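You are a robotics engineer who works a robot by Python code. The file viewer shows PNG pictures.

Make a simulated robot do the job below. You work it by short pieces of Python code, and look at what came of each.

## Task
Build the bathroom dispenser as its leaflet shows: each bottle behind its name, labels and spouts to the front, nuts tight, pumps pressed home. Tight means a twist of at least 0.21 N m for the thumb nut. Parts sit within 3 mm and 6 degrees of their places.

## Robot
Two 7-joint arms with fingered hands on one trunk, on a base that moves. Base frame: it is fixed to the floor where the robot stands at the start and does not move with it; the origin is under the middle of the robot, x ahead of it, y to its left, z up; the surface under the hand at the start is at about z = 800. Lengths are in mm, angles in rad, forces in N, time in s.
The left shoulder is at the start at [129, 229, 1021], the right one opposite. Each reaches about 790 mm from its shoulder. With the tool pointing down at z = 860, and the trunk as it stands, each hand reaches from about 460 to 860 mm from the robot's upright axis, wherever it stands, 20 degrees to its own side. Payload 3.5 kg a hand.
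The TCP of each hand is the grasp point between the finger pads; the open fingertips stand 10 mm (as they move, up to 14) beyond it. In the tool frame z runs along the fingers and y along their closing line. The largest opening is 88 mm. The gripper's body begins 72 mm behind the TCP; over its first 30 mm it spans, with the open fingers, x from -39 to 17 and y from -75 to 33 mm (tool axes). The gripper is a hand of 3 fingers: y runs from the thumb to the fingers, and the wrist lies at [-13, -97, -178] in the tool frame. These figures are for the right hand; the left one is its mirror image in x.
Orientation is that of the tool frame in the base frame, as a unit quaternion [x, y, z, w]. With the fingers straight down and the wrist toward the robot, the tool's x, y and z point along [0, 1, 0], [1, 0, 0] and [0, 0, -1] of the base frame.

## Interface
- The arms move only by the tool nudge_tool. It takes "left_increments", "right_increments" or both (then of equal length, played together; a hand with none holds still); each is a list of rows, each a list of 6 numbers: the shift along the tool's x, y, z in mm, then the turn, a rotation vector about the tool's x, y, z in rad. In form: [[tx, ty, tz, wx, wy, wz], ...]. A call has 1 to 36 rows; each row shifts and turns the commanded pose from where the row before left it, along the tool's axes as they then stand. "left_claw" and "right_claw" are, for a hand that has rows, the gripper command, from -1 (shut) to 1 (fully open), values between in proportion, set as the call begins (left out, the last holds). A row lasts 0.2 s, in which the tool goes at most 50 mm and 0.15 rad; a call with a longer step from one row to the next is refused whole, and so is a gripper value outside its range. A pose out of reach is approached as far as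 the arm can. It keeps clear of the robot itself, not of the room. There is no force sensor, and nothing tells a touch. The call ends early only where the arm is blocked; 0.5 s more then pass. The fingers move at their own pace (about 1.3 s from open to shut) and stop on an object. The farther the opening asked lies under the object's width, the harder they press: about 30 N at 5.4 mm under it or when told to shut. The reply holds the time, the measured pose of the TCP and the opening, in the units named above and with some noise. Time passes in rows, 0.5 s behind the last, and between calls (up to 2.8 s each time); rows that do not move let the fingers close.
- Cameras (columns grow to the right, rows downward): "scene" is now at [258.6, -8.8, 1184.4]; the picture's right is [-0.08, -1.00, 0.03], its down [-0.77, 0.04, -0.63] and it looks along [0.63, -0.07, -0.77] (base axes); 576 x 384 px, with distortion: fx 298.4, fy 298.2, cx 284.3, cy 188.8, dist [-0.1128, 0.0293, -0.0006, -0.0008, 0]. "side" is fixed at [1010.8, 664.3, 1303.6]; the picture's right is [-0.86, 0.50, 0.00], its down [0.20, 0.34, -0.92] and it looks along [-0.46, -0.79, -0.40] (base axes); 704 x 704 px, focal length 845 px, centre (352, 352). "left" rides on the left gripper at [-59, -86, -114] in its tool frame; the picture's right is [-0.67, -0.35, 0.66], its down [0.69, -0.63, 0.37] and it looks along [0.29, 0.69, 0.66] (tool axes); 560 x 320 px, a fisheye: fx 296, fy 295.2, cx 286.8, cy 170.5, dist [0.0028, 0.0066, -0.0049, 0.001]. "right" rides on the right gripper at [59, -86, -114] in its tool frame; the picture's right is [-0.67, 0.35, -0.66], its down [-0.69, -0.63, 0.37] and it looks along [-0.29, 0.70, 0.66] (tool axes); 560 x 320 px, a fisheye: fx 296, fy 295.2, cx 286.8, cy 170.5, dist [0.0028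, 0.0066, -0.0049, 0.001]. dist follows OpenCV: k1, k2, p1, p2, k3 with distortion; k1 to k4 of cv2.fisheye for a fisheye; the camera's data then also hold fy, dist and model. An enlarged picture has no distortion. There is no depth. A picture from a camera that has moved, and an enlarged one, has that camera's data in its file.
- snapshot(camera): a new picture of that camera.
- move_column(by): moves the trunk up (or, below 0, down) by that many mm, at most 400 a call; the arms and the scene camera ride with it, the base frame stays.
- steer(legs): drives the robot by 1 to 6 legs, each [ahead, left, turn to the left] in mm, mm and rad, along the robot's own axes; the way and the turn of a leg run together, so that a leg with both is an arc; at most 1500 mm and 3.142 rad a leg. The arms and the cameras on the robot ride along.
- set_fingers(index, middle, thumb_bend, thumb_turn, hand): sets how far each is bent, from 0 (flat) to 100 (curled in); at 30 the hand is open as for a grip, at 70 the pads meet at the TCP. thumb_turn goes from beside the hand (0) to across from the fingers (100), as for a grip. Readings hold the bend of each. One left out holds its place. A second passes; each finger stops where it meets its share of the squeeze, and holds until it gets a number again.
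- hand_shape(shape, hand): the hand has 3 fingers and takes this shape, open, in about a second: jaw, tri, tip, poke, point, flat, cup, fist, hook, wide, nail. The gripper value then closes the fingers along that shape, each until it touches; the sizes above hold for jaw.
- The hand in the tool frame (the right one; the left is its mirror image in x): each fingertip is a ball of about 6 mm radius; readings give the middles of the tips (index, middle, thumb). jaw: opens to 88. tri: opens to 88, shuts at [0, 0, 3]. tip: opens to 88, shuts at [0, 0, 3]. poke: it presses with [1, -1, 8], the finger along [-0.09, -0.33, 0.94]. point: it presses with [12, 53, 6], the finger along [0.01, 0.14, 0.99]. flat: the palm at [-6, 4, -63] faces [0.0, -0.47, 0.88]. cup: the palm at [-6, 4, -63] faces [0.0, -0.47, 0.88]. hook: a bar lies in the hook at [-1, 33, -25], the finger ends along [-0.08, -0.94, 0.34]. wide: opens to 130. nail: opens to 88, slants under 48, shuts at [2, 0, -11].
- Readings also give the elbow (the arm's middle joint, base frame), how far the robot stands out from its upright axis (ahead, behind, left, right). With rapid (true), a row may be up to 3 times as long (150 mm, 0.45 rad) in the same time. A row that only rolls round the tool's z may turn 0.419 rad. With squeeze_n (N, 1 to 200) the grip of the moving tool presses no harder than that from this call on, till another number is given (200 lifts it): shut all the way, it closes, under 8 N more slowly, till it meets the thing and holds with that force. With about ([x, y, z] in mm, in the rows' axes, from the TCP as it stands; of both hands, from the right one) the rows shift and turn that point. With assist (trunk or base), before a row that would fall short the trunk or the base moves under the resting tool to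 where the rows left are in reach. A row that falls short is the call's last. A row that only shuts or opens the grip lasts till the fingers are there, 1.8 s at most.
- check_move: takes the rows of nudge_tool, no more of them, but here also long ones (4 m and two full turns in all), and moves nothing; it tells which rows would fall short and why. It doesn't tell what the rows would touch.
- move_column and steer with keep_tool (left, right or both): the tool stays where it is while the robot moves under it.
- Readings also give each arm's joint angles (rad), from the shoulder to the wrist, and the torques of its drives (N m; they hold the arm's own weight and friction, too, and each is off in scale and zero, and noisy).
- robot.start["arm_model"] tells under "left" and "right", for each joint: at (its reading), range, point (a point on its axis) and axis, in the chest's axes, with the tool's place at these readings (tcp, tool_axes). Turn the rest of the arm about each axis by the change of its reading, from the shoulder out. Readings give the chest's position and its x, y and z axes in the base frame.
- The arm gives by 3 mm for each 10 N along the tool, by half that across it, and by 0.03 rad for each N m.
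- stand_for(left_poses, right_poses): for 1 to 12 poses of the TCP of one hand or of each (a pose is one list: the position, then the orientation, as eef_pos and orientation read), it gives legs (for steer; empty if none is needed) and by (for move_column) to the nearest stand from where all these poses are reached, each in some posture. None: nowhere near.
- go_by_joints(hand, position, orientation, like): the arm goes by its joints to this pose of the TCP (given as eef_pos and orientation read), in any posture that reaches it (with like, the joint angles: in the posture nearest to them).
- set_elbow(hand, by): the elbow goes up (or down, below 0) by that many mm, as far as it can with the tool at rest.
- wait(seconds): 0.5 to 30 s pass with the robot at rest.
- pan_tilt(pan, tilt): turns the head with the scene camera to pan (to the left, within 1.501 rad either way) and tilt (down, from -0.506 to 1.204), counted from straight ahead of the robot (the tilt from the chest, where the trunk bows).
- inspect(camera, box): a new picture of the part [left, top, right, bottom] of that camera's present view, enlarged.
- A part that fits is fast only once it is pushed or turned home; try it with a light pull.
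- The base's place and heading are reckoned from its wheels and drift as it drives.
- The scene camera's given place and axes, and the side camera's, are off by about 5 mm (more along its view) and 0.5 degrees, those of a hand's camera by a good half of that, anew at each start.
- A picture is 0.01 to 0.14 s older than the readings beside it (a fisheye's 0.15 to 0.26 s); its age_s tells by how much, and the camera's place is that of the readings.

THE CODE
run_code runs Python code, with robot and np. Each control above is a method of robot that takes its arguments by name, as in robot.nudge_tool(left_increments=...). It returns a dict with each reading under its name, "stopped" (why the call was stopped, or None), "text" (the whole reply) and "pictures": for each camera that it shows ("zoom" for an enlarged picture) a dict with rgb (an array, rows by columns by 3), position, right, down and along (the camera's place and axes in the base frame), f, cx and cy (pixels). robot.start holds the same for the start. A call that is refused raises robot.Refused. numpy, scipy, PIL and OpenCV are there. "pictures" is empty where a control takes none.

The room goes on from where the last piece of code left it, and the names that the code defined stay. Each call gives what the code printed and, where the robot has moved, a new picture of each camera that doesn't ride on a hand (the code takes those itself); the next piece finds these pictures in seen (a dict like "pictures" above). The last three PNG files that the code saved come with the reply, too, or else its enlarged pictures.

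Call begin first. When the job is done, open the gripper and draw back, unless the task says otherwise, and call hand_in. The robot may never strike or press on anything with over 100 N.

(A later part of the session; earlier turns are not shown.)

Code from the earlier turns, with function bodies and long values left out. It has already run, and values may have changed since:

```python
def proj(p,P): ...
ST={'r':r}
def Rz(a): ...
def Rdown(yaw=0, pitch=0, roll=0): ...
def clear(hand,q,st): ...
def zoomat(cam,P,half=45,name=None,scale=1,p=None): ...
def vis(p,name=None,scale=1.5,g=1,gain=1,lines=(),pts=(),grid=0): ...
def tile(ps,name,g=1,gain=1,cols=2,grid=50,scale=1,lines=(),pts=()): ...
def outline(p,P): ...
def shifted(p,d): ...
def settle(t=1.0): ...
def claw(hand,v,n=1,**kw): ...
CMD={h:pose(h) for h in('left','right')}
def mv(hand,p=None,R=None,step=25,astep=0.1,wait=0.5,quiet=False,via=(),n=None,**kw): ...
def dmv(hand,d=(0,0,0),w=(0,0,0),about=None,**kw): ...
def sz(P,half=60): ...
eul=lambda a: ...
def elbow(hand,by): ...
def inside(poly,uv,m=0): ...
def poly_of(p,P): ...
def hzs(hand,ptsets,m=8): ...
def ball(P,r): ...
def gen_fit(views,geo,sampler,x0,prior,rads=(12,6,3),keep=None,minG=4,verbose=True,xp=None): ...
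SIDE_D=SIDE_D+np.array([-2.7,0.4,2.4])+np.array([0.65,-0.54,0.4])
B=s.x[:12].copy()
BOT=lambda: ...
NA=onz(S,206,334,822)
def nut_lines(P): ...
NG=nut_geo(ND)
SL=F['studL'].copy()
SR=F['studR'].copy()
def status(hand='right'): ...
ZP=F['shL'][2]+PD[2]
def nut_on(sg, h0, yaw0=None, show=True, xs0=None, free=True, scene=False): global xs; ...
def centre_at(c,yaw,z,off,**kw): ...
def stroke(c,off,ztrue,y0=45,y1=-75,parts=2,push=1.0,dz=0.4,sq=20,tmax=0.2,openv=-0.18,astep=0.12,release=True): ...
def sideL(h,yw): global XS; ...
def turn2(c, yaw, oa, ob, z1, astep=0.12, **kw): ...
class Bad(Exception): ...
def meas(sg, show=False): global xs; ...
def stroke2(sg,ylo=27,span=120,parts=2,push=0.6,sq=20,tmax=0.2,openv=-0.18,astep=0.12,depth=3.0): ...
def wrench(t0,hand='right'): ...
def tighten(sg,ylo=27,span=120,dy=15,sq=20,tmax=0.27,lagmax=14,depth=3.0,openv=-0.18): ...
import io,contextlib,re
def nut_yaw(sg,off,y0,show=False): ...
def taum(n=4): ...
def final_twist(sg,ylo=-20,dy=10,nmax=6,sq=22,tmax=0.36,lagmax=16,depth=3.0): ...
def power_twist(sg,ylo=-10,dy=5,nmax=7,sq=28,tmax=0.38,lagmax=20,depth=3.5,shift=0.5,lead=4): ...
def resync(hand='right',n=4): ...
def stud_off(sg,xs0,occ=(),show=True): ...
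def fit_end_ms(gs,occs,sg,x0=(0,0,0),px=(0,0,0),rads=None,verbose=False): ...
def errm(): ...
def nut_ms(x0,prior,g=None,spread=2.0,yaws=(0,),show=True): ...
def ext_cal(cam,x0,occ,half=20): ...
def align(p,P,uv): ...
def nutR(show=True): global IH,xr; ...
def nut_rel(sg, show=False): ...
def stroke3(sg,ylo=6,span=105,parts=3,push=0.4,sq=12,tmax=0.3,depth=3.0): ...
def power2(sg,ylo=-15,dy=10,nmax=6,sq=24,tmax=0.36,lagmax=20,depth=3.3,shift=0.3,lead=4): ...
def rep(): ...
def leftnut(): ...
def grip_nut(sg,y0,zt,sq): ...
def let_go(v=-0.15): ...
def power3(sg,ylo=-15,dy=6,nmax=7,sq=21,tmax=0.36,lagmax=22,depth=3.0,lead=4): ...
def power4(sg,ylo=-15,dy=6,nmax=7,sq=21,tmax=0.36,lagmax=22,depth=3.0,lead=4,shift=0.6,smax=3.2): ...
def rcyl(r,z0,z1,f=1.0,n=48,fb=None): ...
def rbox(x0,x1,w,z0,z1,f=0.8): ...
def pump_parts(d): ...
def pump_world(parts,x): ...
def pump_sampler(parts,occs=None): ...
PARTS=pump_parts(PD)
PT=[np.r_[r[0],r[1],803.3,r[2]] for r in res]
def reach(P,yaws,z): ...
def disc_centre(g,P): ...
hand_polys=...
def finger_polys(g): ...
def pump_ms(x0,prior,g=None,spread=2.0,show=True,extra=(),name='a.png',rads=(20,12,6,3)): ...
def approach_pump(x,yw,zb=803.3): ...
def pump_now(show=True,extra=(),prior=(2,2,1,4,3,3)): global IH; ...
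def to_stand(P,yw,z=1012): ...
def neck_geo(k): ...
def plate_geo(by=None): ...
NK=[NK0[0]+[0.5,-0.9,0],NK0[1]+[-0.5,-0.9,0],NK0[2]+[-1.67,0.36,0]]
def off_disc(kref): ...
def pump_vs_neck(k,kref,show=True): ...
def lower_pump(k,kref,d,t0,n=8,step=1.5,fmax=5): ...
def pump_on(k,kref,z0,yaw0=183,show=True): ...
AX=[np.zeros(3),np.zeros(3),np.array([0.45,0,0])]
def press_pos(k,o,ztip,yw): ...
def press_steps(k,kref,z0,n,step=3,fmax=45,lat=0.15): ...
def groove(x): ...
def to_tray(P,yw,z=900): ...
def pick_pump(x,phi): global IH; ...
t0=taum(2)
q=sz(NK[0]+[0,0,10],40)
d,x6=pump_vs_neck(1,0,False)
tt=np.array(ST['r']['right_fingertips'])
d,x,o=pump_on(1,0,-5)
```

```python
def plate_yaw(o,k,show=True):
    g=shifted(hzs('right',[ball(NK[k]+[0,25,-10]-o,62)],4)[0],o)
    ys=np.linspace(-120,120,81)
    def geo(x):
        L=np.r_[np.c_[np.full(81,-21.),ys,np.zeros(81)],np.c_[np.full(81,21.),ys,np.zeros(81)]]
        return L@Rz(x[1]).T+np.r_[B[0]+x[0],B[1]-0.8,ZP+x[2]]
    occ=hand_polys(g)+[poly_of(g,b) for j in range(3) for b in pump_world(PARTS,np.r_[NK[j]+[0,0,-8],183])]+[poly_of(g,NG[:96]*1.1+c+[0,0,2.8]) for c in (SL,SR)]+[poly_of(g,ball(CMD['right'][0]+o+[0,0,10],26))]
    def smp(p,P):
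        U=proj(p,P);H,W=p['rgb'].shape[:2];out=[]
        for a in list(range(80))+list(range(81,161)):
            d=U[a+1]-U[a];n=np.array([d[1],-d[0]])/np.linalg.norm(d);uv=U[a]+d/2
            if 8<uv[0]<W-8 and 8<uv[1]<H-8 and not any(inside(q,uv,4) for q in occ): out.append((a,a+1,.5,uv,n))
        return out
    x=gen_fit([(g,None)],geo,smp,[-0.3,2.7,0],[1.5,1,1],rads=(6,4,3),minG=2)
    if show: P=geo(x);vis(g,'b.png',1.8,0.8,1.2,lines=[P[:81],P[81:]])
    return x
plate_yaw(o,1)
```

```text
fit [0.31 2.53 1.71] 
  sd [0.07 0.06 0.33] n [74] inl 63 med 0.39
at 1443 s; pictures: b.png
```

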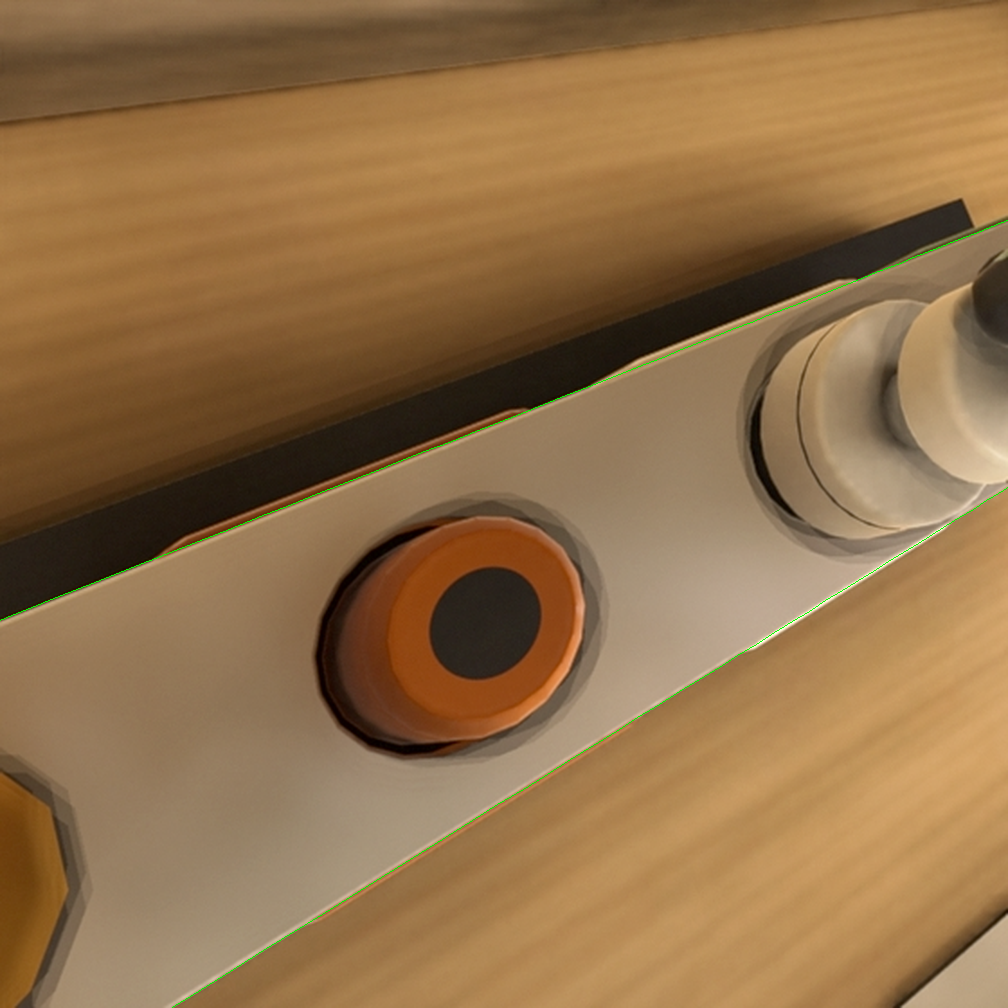

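```python
t0=taum(3);e0=errm();SV=[]
z0=-6
for rnd in range(5):
    z0=press_steps(1,0,z0,2,step=3,fmax=38)
    q=zoomat('side',NK[1]+[-8,0,3]-SIDE_D,26);SV.append(q)
    if -wrench(t0)[0][2]>38 or np.hypot(*wrench(t0)[0][:2])>9: break
tile(SV,'b.png',cols=3,grid=50,scale=0.9,g=0.8,gain=1.3)
```

```text
cmd z 988.1 give [-1.   0.1  1.2] W [ 0.2  0.1 -0.9] dJ1 -0.4 tips [[5.7, -1.6, 2.0], [-8.7, -0.7, 2.3], [0.7, 2.7, 0.0]]
   pump 1 off [-0.9 -0.9  2. ] bottom-neck top [ 0.77  0.21 -5.95] on axis z -6.13 spout 184.7 tilt [-0.7 -0.2]
cmd z 985.1 give [-1.2  0.2  3.9] W [-1.3  0.9 -7. ] dJ1 -3.3 tips [[5.7, -1.6, 2.0], [-8.7, -0.7, 2.3], [0.7, 2.7, 0.0]]
   pump 1 off [-0.8 -0.8  4.7] bottom-neck top [ 0.63  0.34 -5.9 ] on axis z -6.28 spout 184.7 tilt [-0.5  0. ]
cmd z 982.1 give [-0.7  2.9  4. ] W [-1.9 -1.1 -9.2] dJ1 -4.8 tips [[7.7, -1.6, 2.0], [-8.7, -0.7, 2.3], [0.7, 2.7, 0.0]]
   pump 1 off [-1.6  0.7  4.8] bottom-neck top [ 0.56 -0.34 -8.46] on axis z -7.78 spout 185.0 tilt [-1.8  4.4]
cmd z 979.1 give [-1.   3.2  5.1] W [-1.9 -0.9 -9.4] dJ1 -4.9 tips [[7.7, -1.6, 2.0], [-8.7, -0.7, 2.3], [0.7, 2.7, 0.0]]
   pump 1 off [-1.5  0.9  5.9] bottom-neck top [  0.49  -0.62 -10.28] on axis z -9.18 spout 185.1 tilt [-1.6  5.1]
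cmd z 976.1 give [-0.3  2.7  8.1] W [ -3.2  -0.4 -16.6] dJ1 -8.4 tips [[7.7, -1.6, 2.0], [-8.7, -0.7, 2.3], [0.7, 2.7, 0.0]]
   pump 1 off [-1.   0.6  8.9] bottom-neck top [  0.5   -0.29 -10.02] on axis z -9.42 spout 185.1 tilt [-1.1  4.5]
cmd z 973.1 give [-0.4  2.8 11. ] W [ -4.1   1.4 -21. ] dJ1 -10.3 tips [[7.7, -1.6, 2.0], [-8.7, -0.7, 2.3], [0.7, 2.7, 0.0]]
   pump 1 off [-1.1  0.8 11.8] bottom-neck top [  0.48  -0.3  -10.38] on axis z -9.75 spout 185.1 tilt [-1.1  4.4]
cmd z 970.1 give [-0.   3.1 13.2] W [ -3.    1.1 -24.3] dJ1 -11.9 tips [[6.0, -2.0, 2.6], [-8.7, -0.7, 2.3], [0.7, 2.7, 0.0]]
   pump 1 off [-1.1  0.1 14. ] bottom-neck top [  0.45  -0.32 -10.99] on axis z -10.33 spout 185.3 tilt [-0.5  3.5]
cmd z 967.1 give [-1.6  0.7 16.5] W [ -2.4   2.6 -31. ] dJ1 -15.2 tips [[6.0, -3.1, 2.3], [-8.7, -0.7, 2.3], [0.7, 2.7, 0.0]]
   pump 1 off [-1.1 -0.2 17.3] bottom-neck top [  0.43   0.11 -10.76] on axis z -10.76 spout 185.5 tilt [0.  2.1]
cmd z 964.1 give [-1.9  1.1 19.3] W [ -4.    3.6 -34.2] dJ1 -16.3 tips [[6.0, -3.1, 2.3], [-8.7, -0.7, 2.3], [0.7, 2.7, 0.0]]
   pump 1 off [-1.4  0.1 20.1] bottom-neck top [  0.37   0.11 -11.01] on axis z -11.00 spout 185.6 tilt [0.4 2. ]
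cmd z 961.1 give [-2.4  1.7 22.3] W [ -3.6   3.5 -41.8] dJ1 -19.9 tips [[6.0, -3.1, 2.3], [-8.2, -0.8, 1.1], [0.4, 3.6, -1.0]]
   pump 1 off [-1.7  0.1 23.1] bottom-neck top [  0.27   0.24 -10.42] on axis z -10.61 spout 185.6 tilt [0.7 1.5]
at 1466 s; pictures: scene, side, a.png, b.png
```

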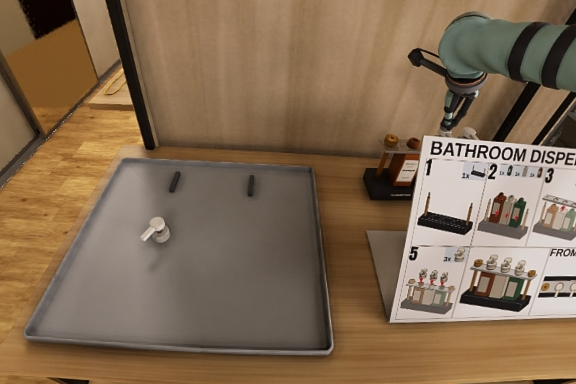

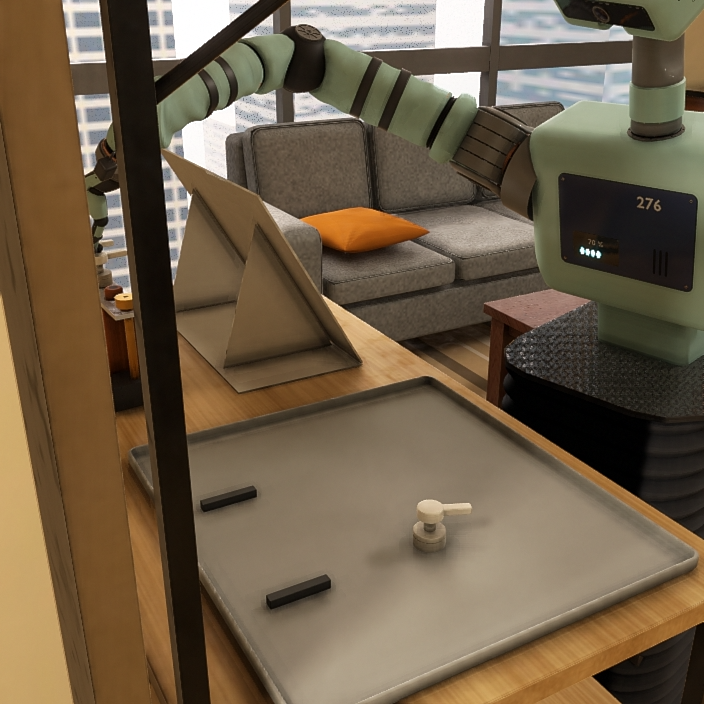

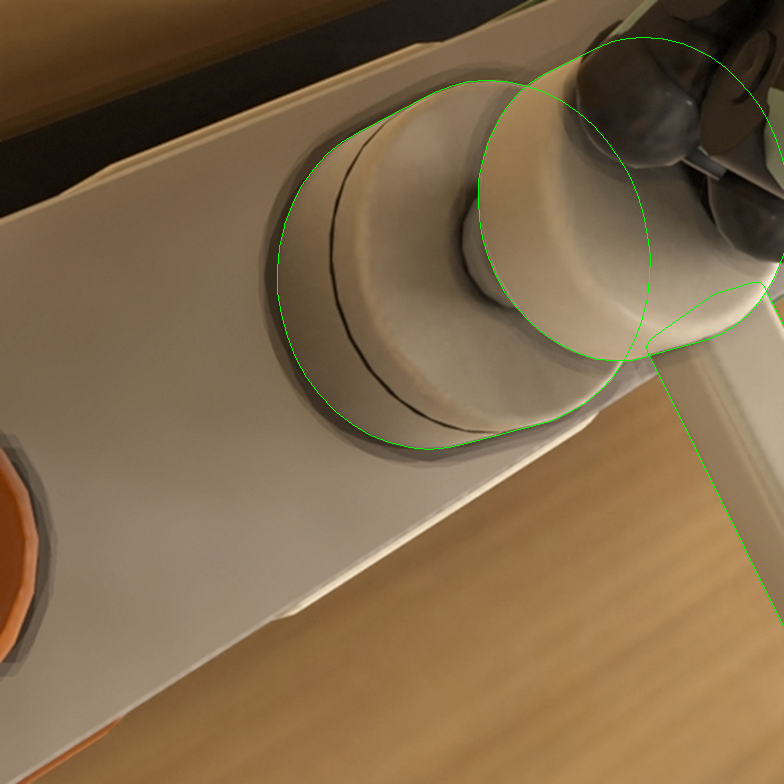

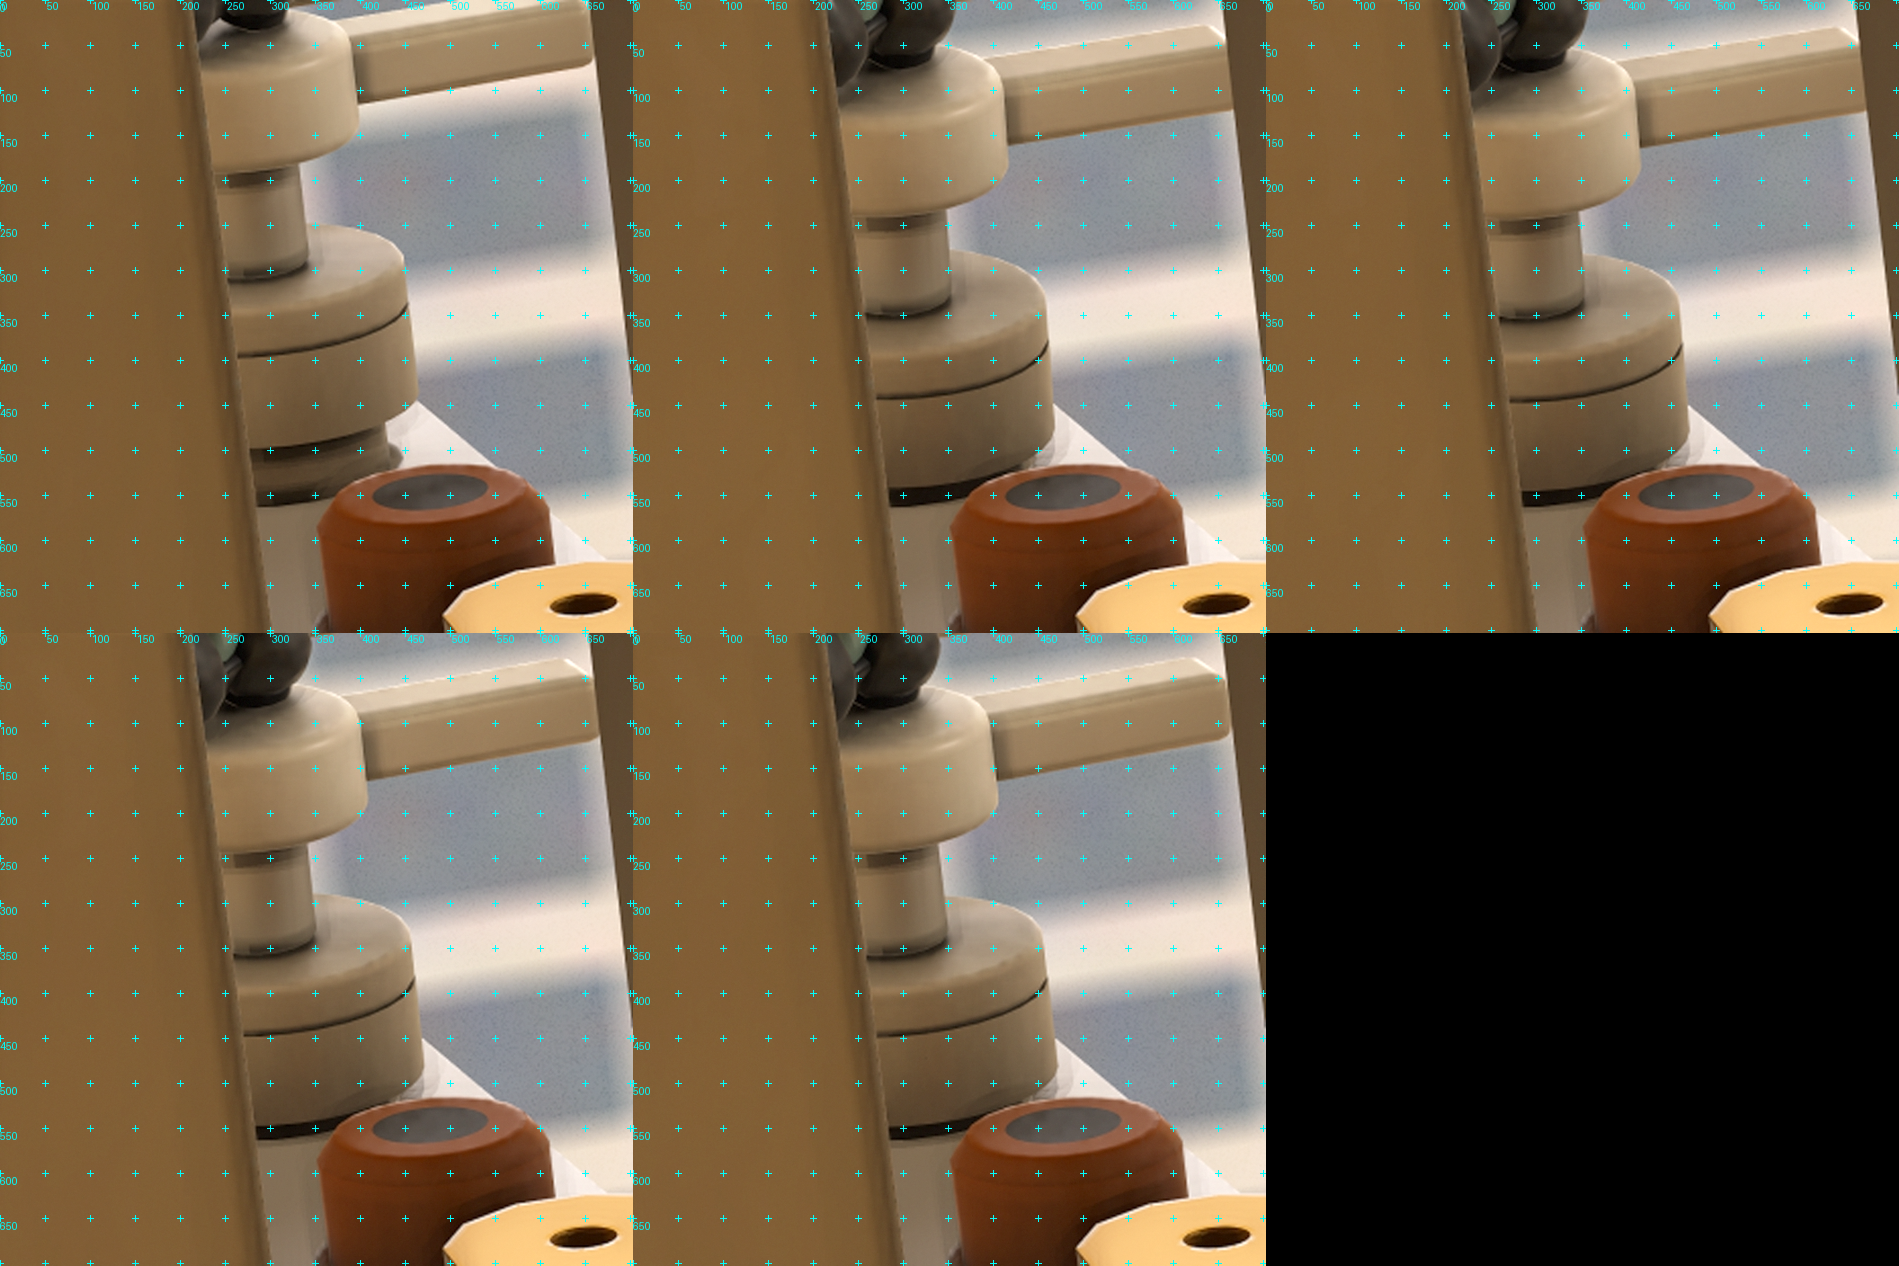

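```python
with contextlib.redirect_stdout(io.StringIO()):
    dmv('right',(0,0,23),n=6,quiet=True);dmv('right',(0,0,16),n=3,quiet=True)
resync(n=3)
d,x,o=pump_on(1,0,-11)
q=zoomat('side',NK[1]+[-8,0,3]-SIDE_D,26);vis(q,'b.png',1.0,0.8,1.3,grid=50)
plate_yaw(o,1,False)
# green pump in the same picture
with contextlib.redirect_stdout(io.StringIO()): mv('right',NK[2]+[0,25,58],Rdown(-58))
def pump_rel(k,z0=-11,show=True):
    # like pump_on, with the offset from the readings only
    e=np.mean([errm()]+[(settle(0.5),errm())[1] for _ in range(2)],0)
    x,g=pump_ms(np.r_[NK[k]+[0,0,z0]-e,184,0,0],(2,2,2,4,2,2),spread=1.5,show=show,extra=[])
    print('   k',k,'e',e.round(1),'rel',(x[:3]+e-NK[k]).round(2),'tilt',np.degrees(eul(x[3:6])[:2,2]).round(1));return x,e
x1,e=pump_rel(1,show=False);x2,e=pump_rel(2)
print('green - white',x2[:3]-x1[:3])
```

```text
resync [-0.32 -1.86 -1.34] [-0.13  0.44  0.41]
   pump 1 off [-0.4  0.7 -0. ] bottom-neck top [  0.68   0.1  -10.86] on axis z -10.87 spout 185.6 tilt [0.1 0.2]
fit [0.24 2.51 1.31] 
  sd [0.06 0.06 0.36] n [72] inl 47 med 0.46
pump [ 765.19 -446.38  933.13  185.46   -0.09    0.3 ] inl 338 med 0.32 base in tool [ 15.76 -29.14  69.37]
   k 1 e [ 1.3 -0.2  1.6] rel [ 1.94  1.17 -9.81] tilt [0.1 0.3]
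pump [ 767.81 -503.62  932.99  183.7     1.03    0.74] inl 257 med 0.29 base in tool [-12.35  20.8   69.51]
   k 2 e [ 1.3 -0.2  1.5] rel [ 1.89  0.65 -9.98] tilt [-1.1  0.7]
green - white [  2.62 -57.25  -0.14]
at 1477 s; pictures: scene, side, b.png, a.png
```

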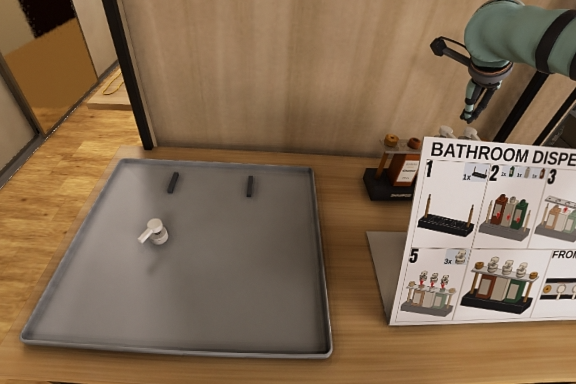

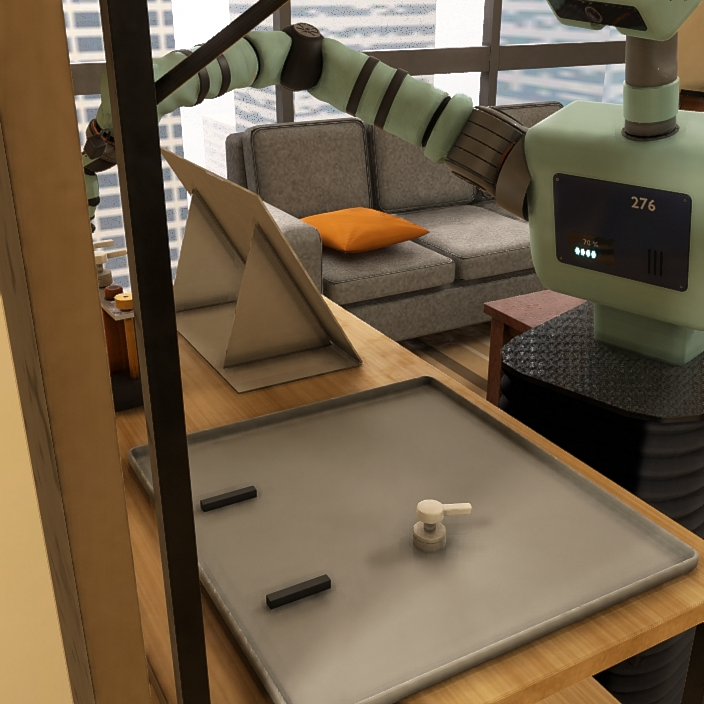

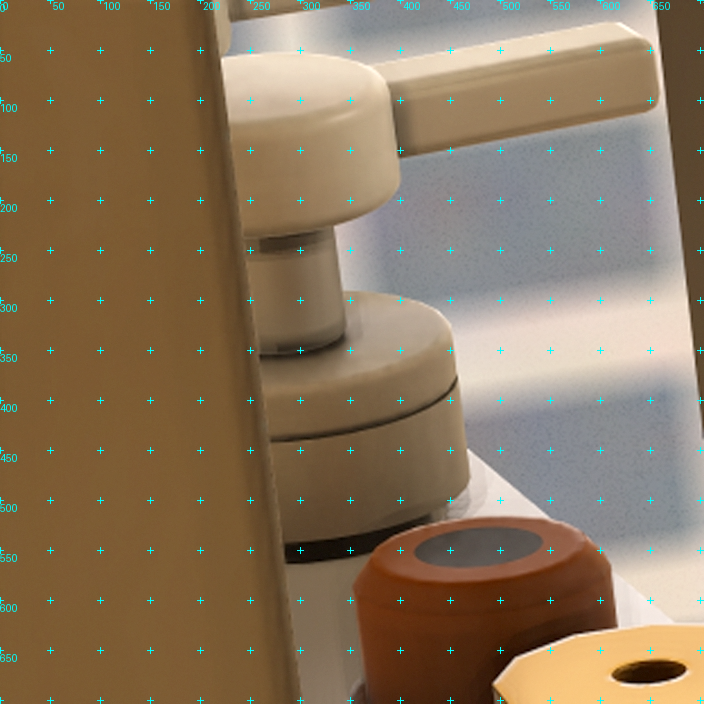

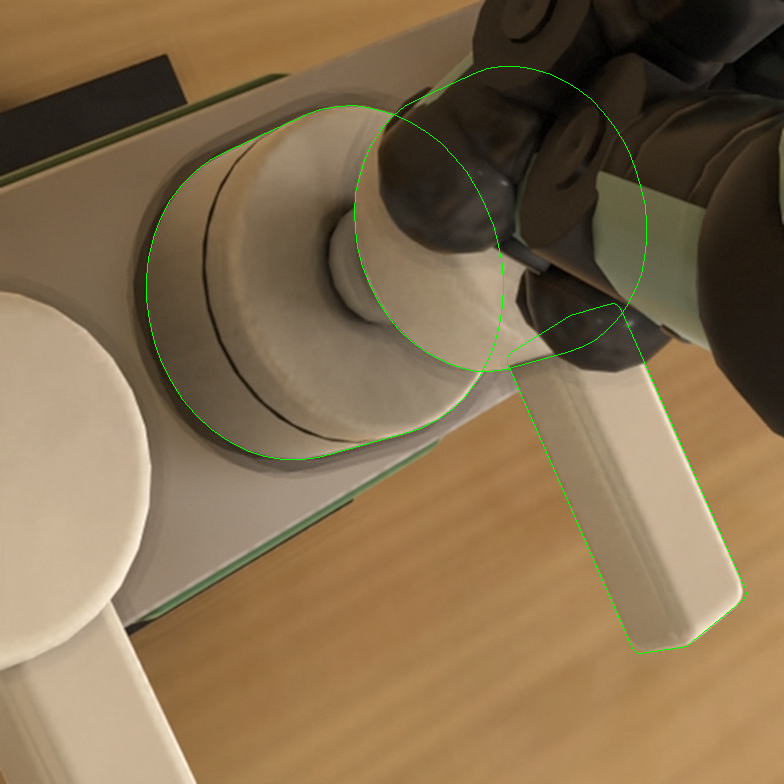

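```python
def press_home(k,x,bias=(0,0),yw=-58,fmax=38,n=12):
    tt=np.array(ST['r']['right_fingertips']);CP=np.r_[0.5*(tt[0,:2]+tt[1,:2]),0];R=Rdown(yw)
    top=x[:3]+eul(x[3:6])[:,2]*42.3
    p=top+np.r_[bias,0]-R@CP;p[2]=top[2]+8.3+10
    with contextlib.redirect_stdout(io.StringIO()): mv('right',p,R,step=12)
    x,e=pump_rel(k,show=False);top=x[:3]+eul(x[3:6])[:,2]*42.3
    p=top+np.r_[bias,0]-R@CP;p[2]=top[2]+8.3+2
    with contextlib.redirect_stdout(io.StringIO()): mv('right',p,R,step=4)
    t0=taum(3);e0=errm();dz=0
    for i in range(n):
        W=wrench(t0)[0];c_=np.clip(-0.15*W[:2],-1,1)*(np.hypot(*W[:2])>3)
        with contextlib.redirect_stdout(io.StringIO()): dmv('right',(c_[0],c_[1],-3),n=2,wait=0.5,quiet=True)
        dz+=3;W=wrench(t0)[0];e=errm()-e0
        print('in %.1f'%(dz-e[2]),'give',e.round(1),'W',W[:3].round(1))
        if -W[2]>fmax or np.hypot(*W[:2])>9 or ST['r']['stopped']: break
    with contextlib.redirect_stdout(io.StringIO()):
        dmv('right',(0,0,e[2]),n=6,quiet=True);dmv('right',(0,0,20),n=3,quiet=True)
    resync(n=3)
    return pump_rel(k)
x2,e=press_home(2,x2,bias=(1.2,-1.0))
x1,e=pump_rel(1,show=False);print(x2[:3]-x1[:3])
```

```text
pump [ 768.   -505.58  932.27  183.64    0.89    0.8 ] inl 290 med 0.25 base in tool [-2.05 -0.38 61.31]
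   k 2 e [0.3 0.6 1.6] rel [  0.99  -0.53 -10.61] tilt [-0.9  0.7]
in 3.1 give [ 0.8  0.1 -0.1] W [-0.1  0.5 -1.3]
in 3.4 give [0.6 0.3 2.6] W [-1.5  0.8 -9.1]
in 1.6 give [0.3 1.  7.4] W [ -2.9   2.1 -13.1]
in 1.8 give [-0.   1.6 10.2] W [ -3.7   3.1 -18.5]
in 2.0 give [-0.7  2.  13. ] W [ -4.4   3.  -24.2]
in 2.6 give [-1.2  3.3 15.4] W [ -3.4   3.7 -30.2]
in 2.7 give [-1.5  3.9 18.3] W [ -4.2   4.9 -34.1]
in 2.8 give [-2.   4.5 21.2] W [ -5.4   4.2 -40.2]
resync [0.88 1.73 2.91] [-0.13  0.44  0.41]
pump [ 767.71 -503.71  934.6   184.02   -0.23   -0.29] inl 311 med 0.18 base in tool [-3.24 -6.49 70.36]
   k 2 e [ 0.   0.  -0.1] rel [ 0.45  0.73 -9.96] tilt [ 0.2 -0.3]
pump [ 765.52 -446.65  934.87  185.47    0.03    0.18] inl 311 med 0.26 base in tool [ 25.13 -56.04  70.1 ]
   k 1 e [ 0.   0.  -0.1] rel [ 0.93  1.05 -9.73] tilt [-0.1  0.2]
[  2.19 -57.06  -0.27]
at 1499 s; pictures: scene, side, a.png
```

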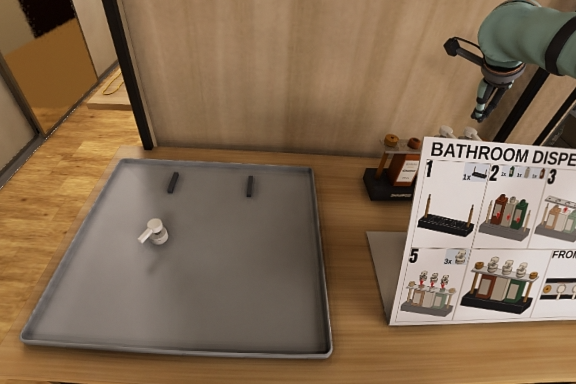

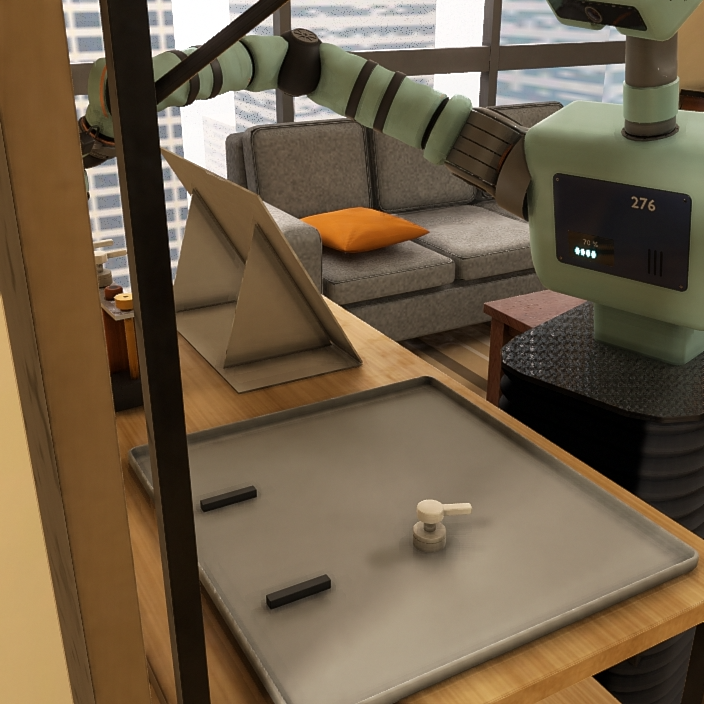

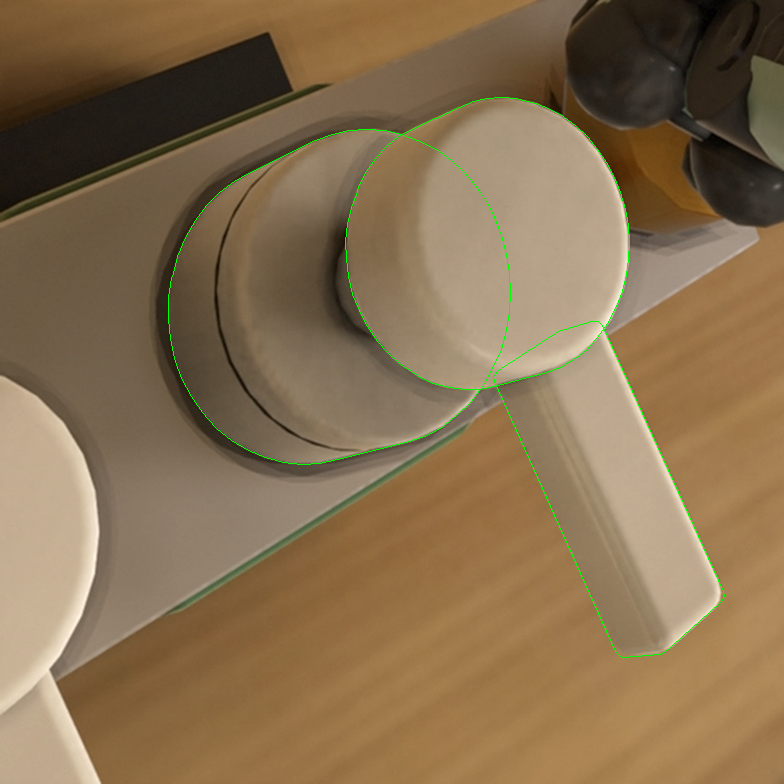

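```python
dmv('right',(0,0,18),quiet=True)
claw('right',0.0,squeeze_n=14)
with contextlib.redirect_stdout(io.StringIO()):
    mv('right',[765,-420,1025],Rdown(-10),wait=0,quiet=True)
to_tray(PT[0],25,z=900)
x,g=pump_ms(PT[0]+[1,0,0,0],(3,3,1,4),spread=3,rads=(30,16,8,3),show=False)
CT=np.array([0,-0.7,0])
x6,g=pick_pump(x,130)
q=sz(x6[:3]+[0,0,25],50);vis(q,'b.png',1.0,0.8,1.2)
```

```text
right cmd [ 773.9  -507.5  1022.97] [-58.   0.   0.] err [-2.3  -2.8   0.53] [-0.13  0.44  0.41] gap 0.0 q [ 2.26  1.51 -2.1   1.25  1.9  -1.65  1.89] elb [ 428. -500. 1206.] clr (152, 193, 152)
right gap 43.1 tips [[6.9, 27.3, 2.5], [-7.6, 28.1, 3.0], [0.3, -28.0, 3.1]] bend [51.0, 50.0, 51.0, 100.0] None
right cmd [605.83 109.81 980.  ] [30.5  0.   0. ] err [-5.13 -3.41  1.7 ] [-0.28  0.43  0.42] gap 43.0 q [ 2.35  0.57 -1.83  1.53  1.84 -1.09  1.56] elb [ 477. -228. 1241.] clr (231, 415, 188)
right cmd [605.83 109.81 900.  ] [25.  0.  0.] err [-4.13 -2.31  0.9 ] [-0.13  0.22  0.42] gap 43.0 q [ 2.26  0.46 -1.94  1.55  1.64 -1.02  1.83] elb [ 481. -202. 1213.] clr (212, 415, 216)
resync [-4.13 -2.31  0.87] [-0.13  0.22  0.42]
pump [606.51 110.37 804.46 155.54] inl 310 med 0.46 base in tool [ 0.57  5.57 96.41]
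pump [607.76 110.52 803.92 155.63] inl 246 med 0.48 base in tool [-0.4   0.49 62.34]
pump [608.1  110.77 803.19 155.59] inl 246 med 0.51 base in tool [ 0.08 -0.28 40.53]
true z by readings 40.30000000000007 clr (187, 414, 237)
right gap 18.9 tips [[6.8, 15.0, 3.8], [-8.4, 14.7, 3.4], [-0.1, -15.1, 1.9]] bend [62.0, 62.0, 61.0, 100.0] None
[[6.8, 15.0, 3.8], [-8.4, 14.7, 3.4], [-0.1, -15.1, 1.9]] 18.4
pump [608.05 110.19 803.98 153.32   0.28   0.92] inl 244 med 0.41 base in tool [-0.42 -0.58 39.74]
pump [608.6  108.92 833.83 153.75   1.55   2.27] inl 246 med 0.37 base in tool [-1.81 -0.63 39.89]
   tilt [-0.4  2.7] phi 128.2 gap 18.4
at 1524 s; pictures: scene, side, a.png, b.png
```

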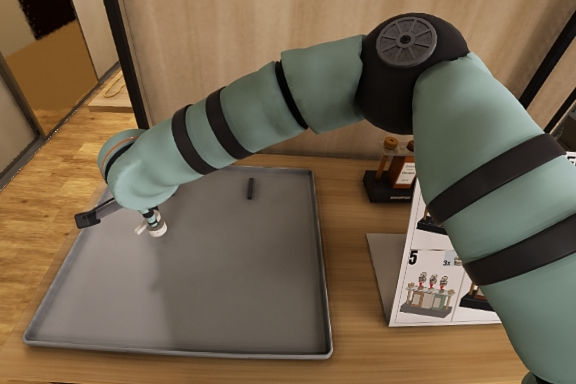

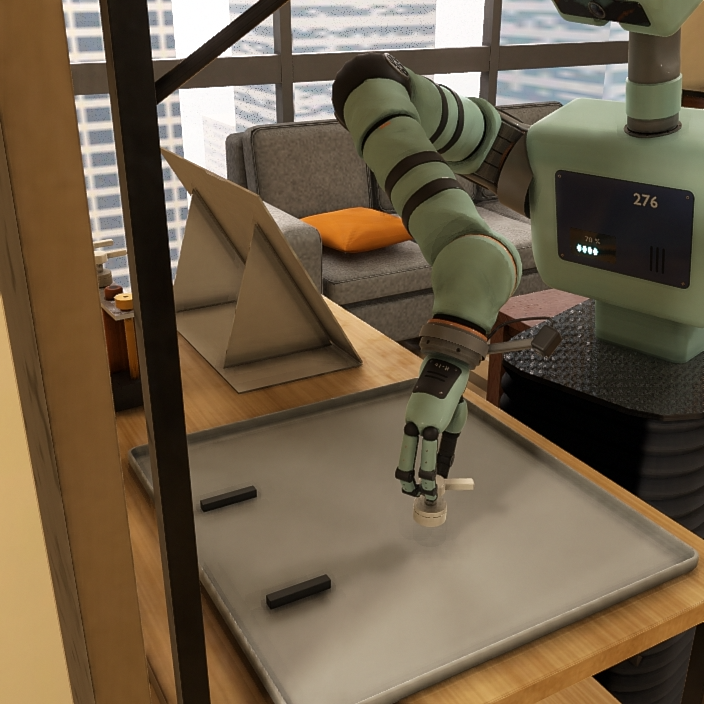

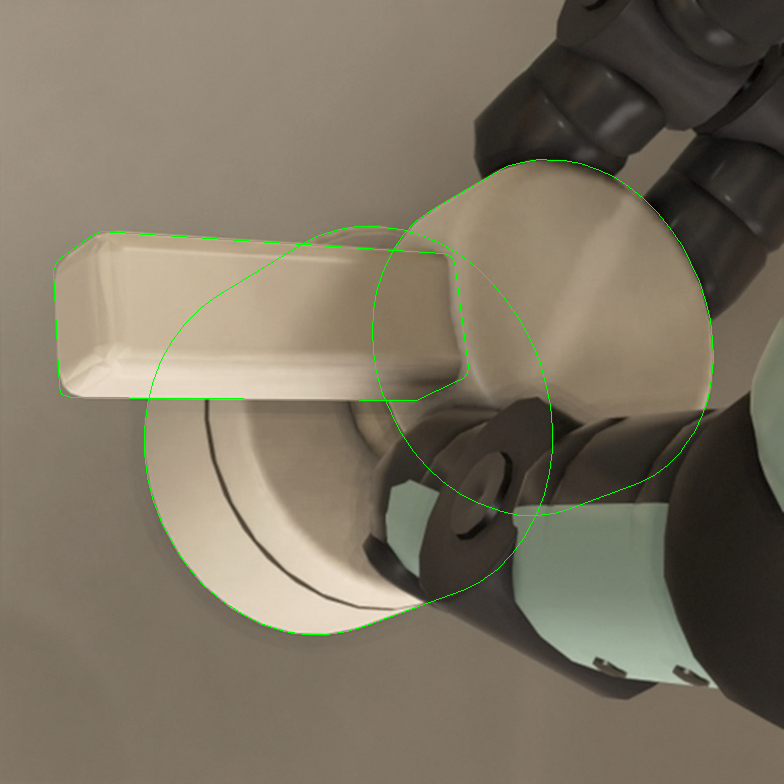

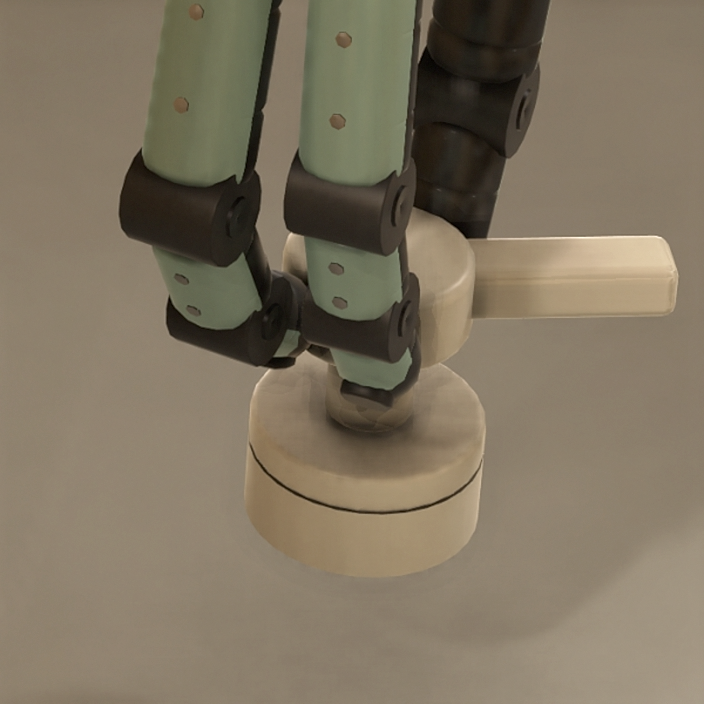

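```python
with contextlib.redirect_stdout(io.StringIO()): to_stand(NK[0]+[20,0,0],54,z=1016)
status()
x6,g=pump_now(False)
o,e=off_disc(0);print(o,e)
def nutA_fit(o):
    g=hzs('right',[ball(SL+[2,0,-3]-o,22)],4)[0]
    with contextlib.redirect_stdout(io.StringIO()): x,g=nut_ms(np.r_[NA-o,13],(2,2,1,6),g=g,spread=1.5,show=False)
    c=np.array(g['position']);P=c+(x[:3]-c)*(NA[2]-o[2]-c[2])/(x[2]-c[2])
    return P,x,g
NA=SL+[2,0,2.8]
P,xn,g=nutA_fit(o);print(P+o-SL,xn[3]);NA=P+o
q=shifted(hzs('right',[ball(NK[0]+[0,20,15]-o,55)],4)[0],o)
vis(q,'a.png',1.6,0.8,1.2,lines=[outline(q,neck_geo(0)),outline(q,plate_geo(2.5))]+[outline(q,b+o) for b in pump_world(PARTS,x6)]+nut_lines(NG@Rz(13).T+NA))
```

```text
cmd [ 784.17 -387.77 1014.7 ] 54.0 err [ 0.03  0.07 -0.  ] [-0.    0.36  0.36] q [ 1.87  1.46 -1.6   0.99  2.74 -1.42 -0.44] elbz 1165.7 clr (128, 113, 163) tau [0.36 0.25 0.04]
pump [ 784.   -389.06  974.47 -178.7    -0.05    1.03] inl 237 med 0.46 base in tool [-0.62 -1.15 40.23]
   tilt [0. 1.] phi 127.3 gap 16.7
[-0.37  1.02 -0.  ] [ 0.03  0.03 -0.  ]
[ 1.79 -0.18  2.8 ] 13.04733562463363
at 1536 s; pictures: scene, side, a.png
```

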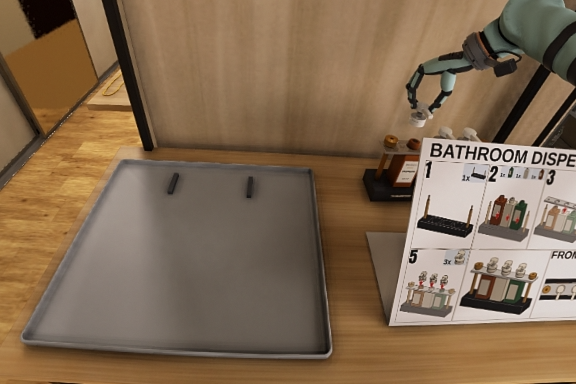

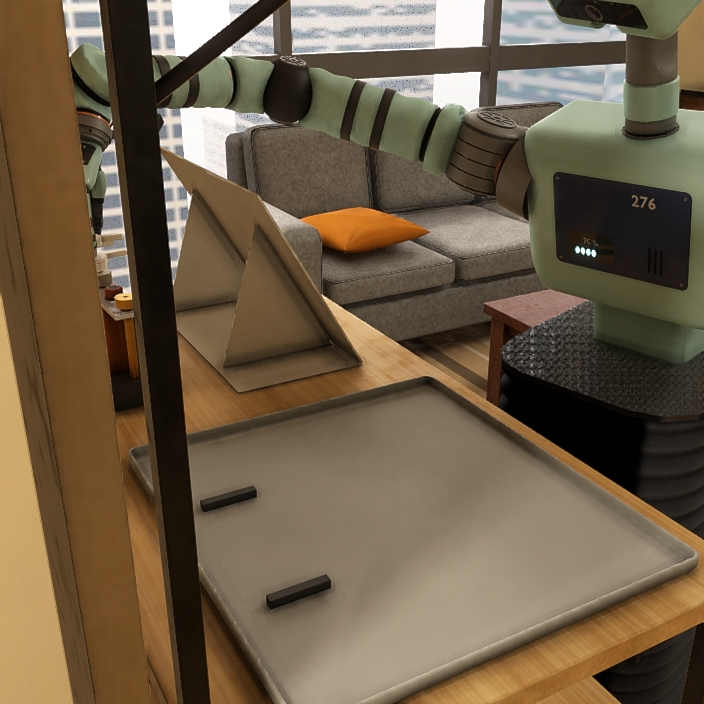

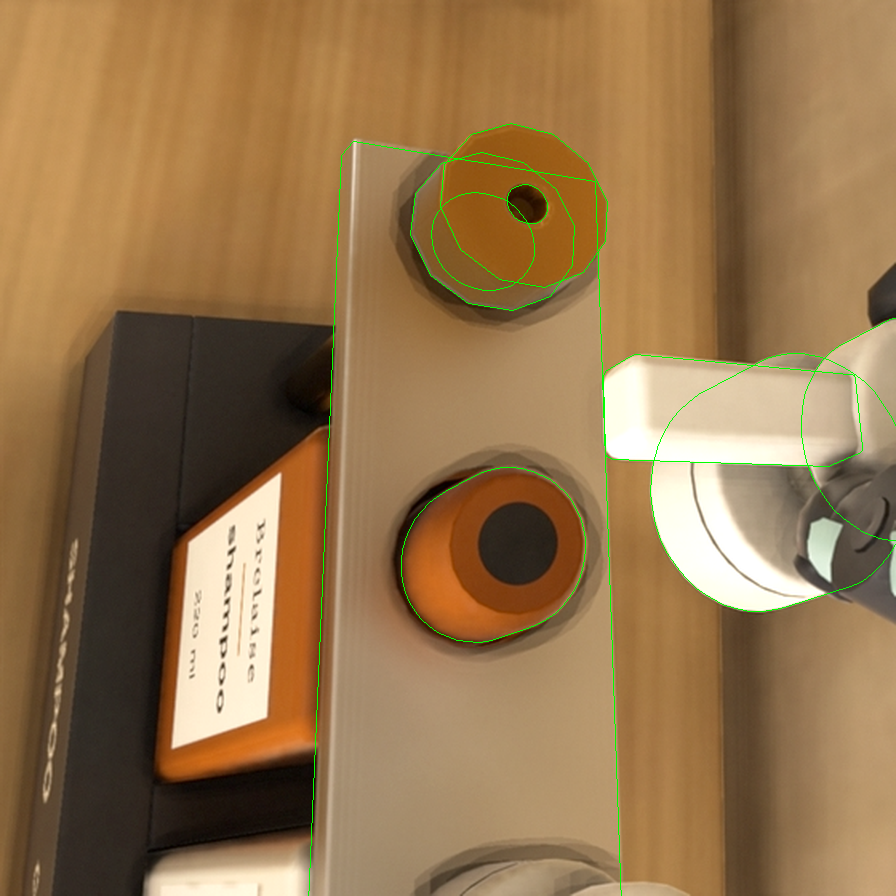

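```python
_off_disc=off_disc
def off_disc(kref):
    if kref!='A': return _off_disc(kref)
    e=np.mean([errm()]+[(settle(0.5),errm())[1] for _ in range(2)],0)
    P,xn,g=nutA_fit(e);o=np.r_[(NA-P)[:2],e[2]]
    if np.abs(o-e).max()>3.5: raise Bad('nut marker %s %s'%(o,e))
    return o,e
d,x6=pump_vs_neck(0,'A',False)
dmv('right',(-d[0],-d[1],-(d[2]-14)),w=(0,0,182-x6[3]%360),step=6,quiet=True)
if clear('right',ST['r']['right_joint angles'],ST['r'])[0]<100: elbow('right',40)
d,x6=pump_vs_neck(0,'A',False)
dmv('right',(-d[0]*.8,-d[1]*.8,-(d[2]-4)),step=4,quiet=True)
d,x6=pump_vs_neck(0,'A');status()
q=sz(NK[0]+[0,0,10],40);vis(q,'b.png',1.2,0.8,1.3)
q=zoomat('scene',NK[0]+[0,10,10],30);vis(q,'c.png',1.5,0.8,1.3)
```

```text
off [-0.4  1.  -0. ] -read [-0.4  1.   0. ] | bottom-neck top [22.17  1.08 30.34] spout 182.3 tilt [-1.6  1.5] in tool [-1.8 -1.  39.9] gap 17.2
off [-1.5 -0.9  1.1] -read [-0.6  0.4  0. ] | bottom-neck top [-1.48 -1.97 15.41] spout 180.6 tilt [-1.7  1.7] in tool [-1.6 -1.2 39.6] gap 17.7
off [-1.3 -0.3  1.7] -read [-1.1 -0.   0. ] | bottom-neck top [-0.46  0.66  4.07] spout 182.1 tilt [-0.5  1. ] in tool [-1.  -1.1 40.1] gap 16.8
cmd [ 763.18 -387.27  986.95] 53.7 err [-0.18 -0.23  1.75] [-0.    0.36  0.67] q [ 1.75  1.56 -1.5   1.18  2.65 -1.31 -0.42] elbz 1154.3 clr (108, 80, 191) tau [0.35 0.25 0.06]
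at 1543 s; pictures: scene, side, a.png, b.png, c.png
```

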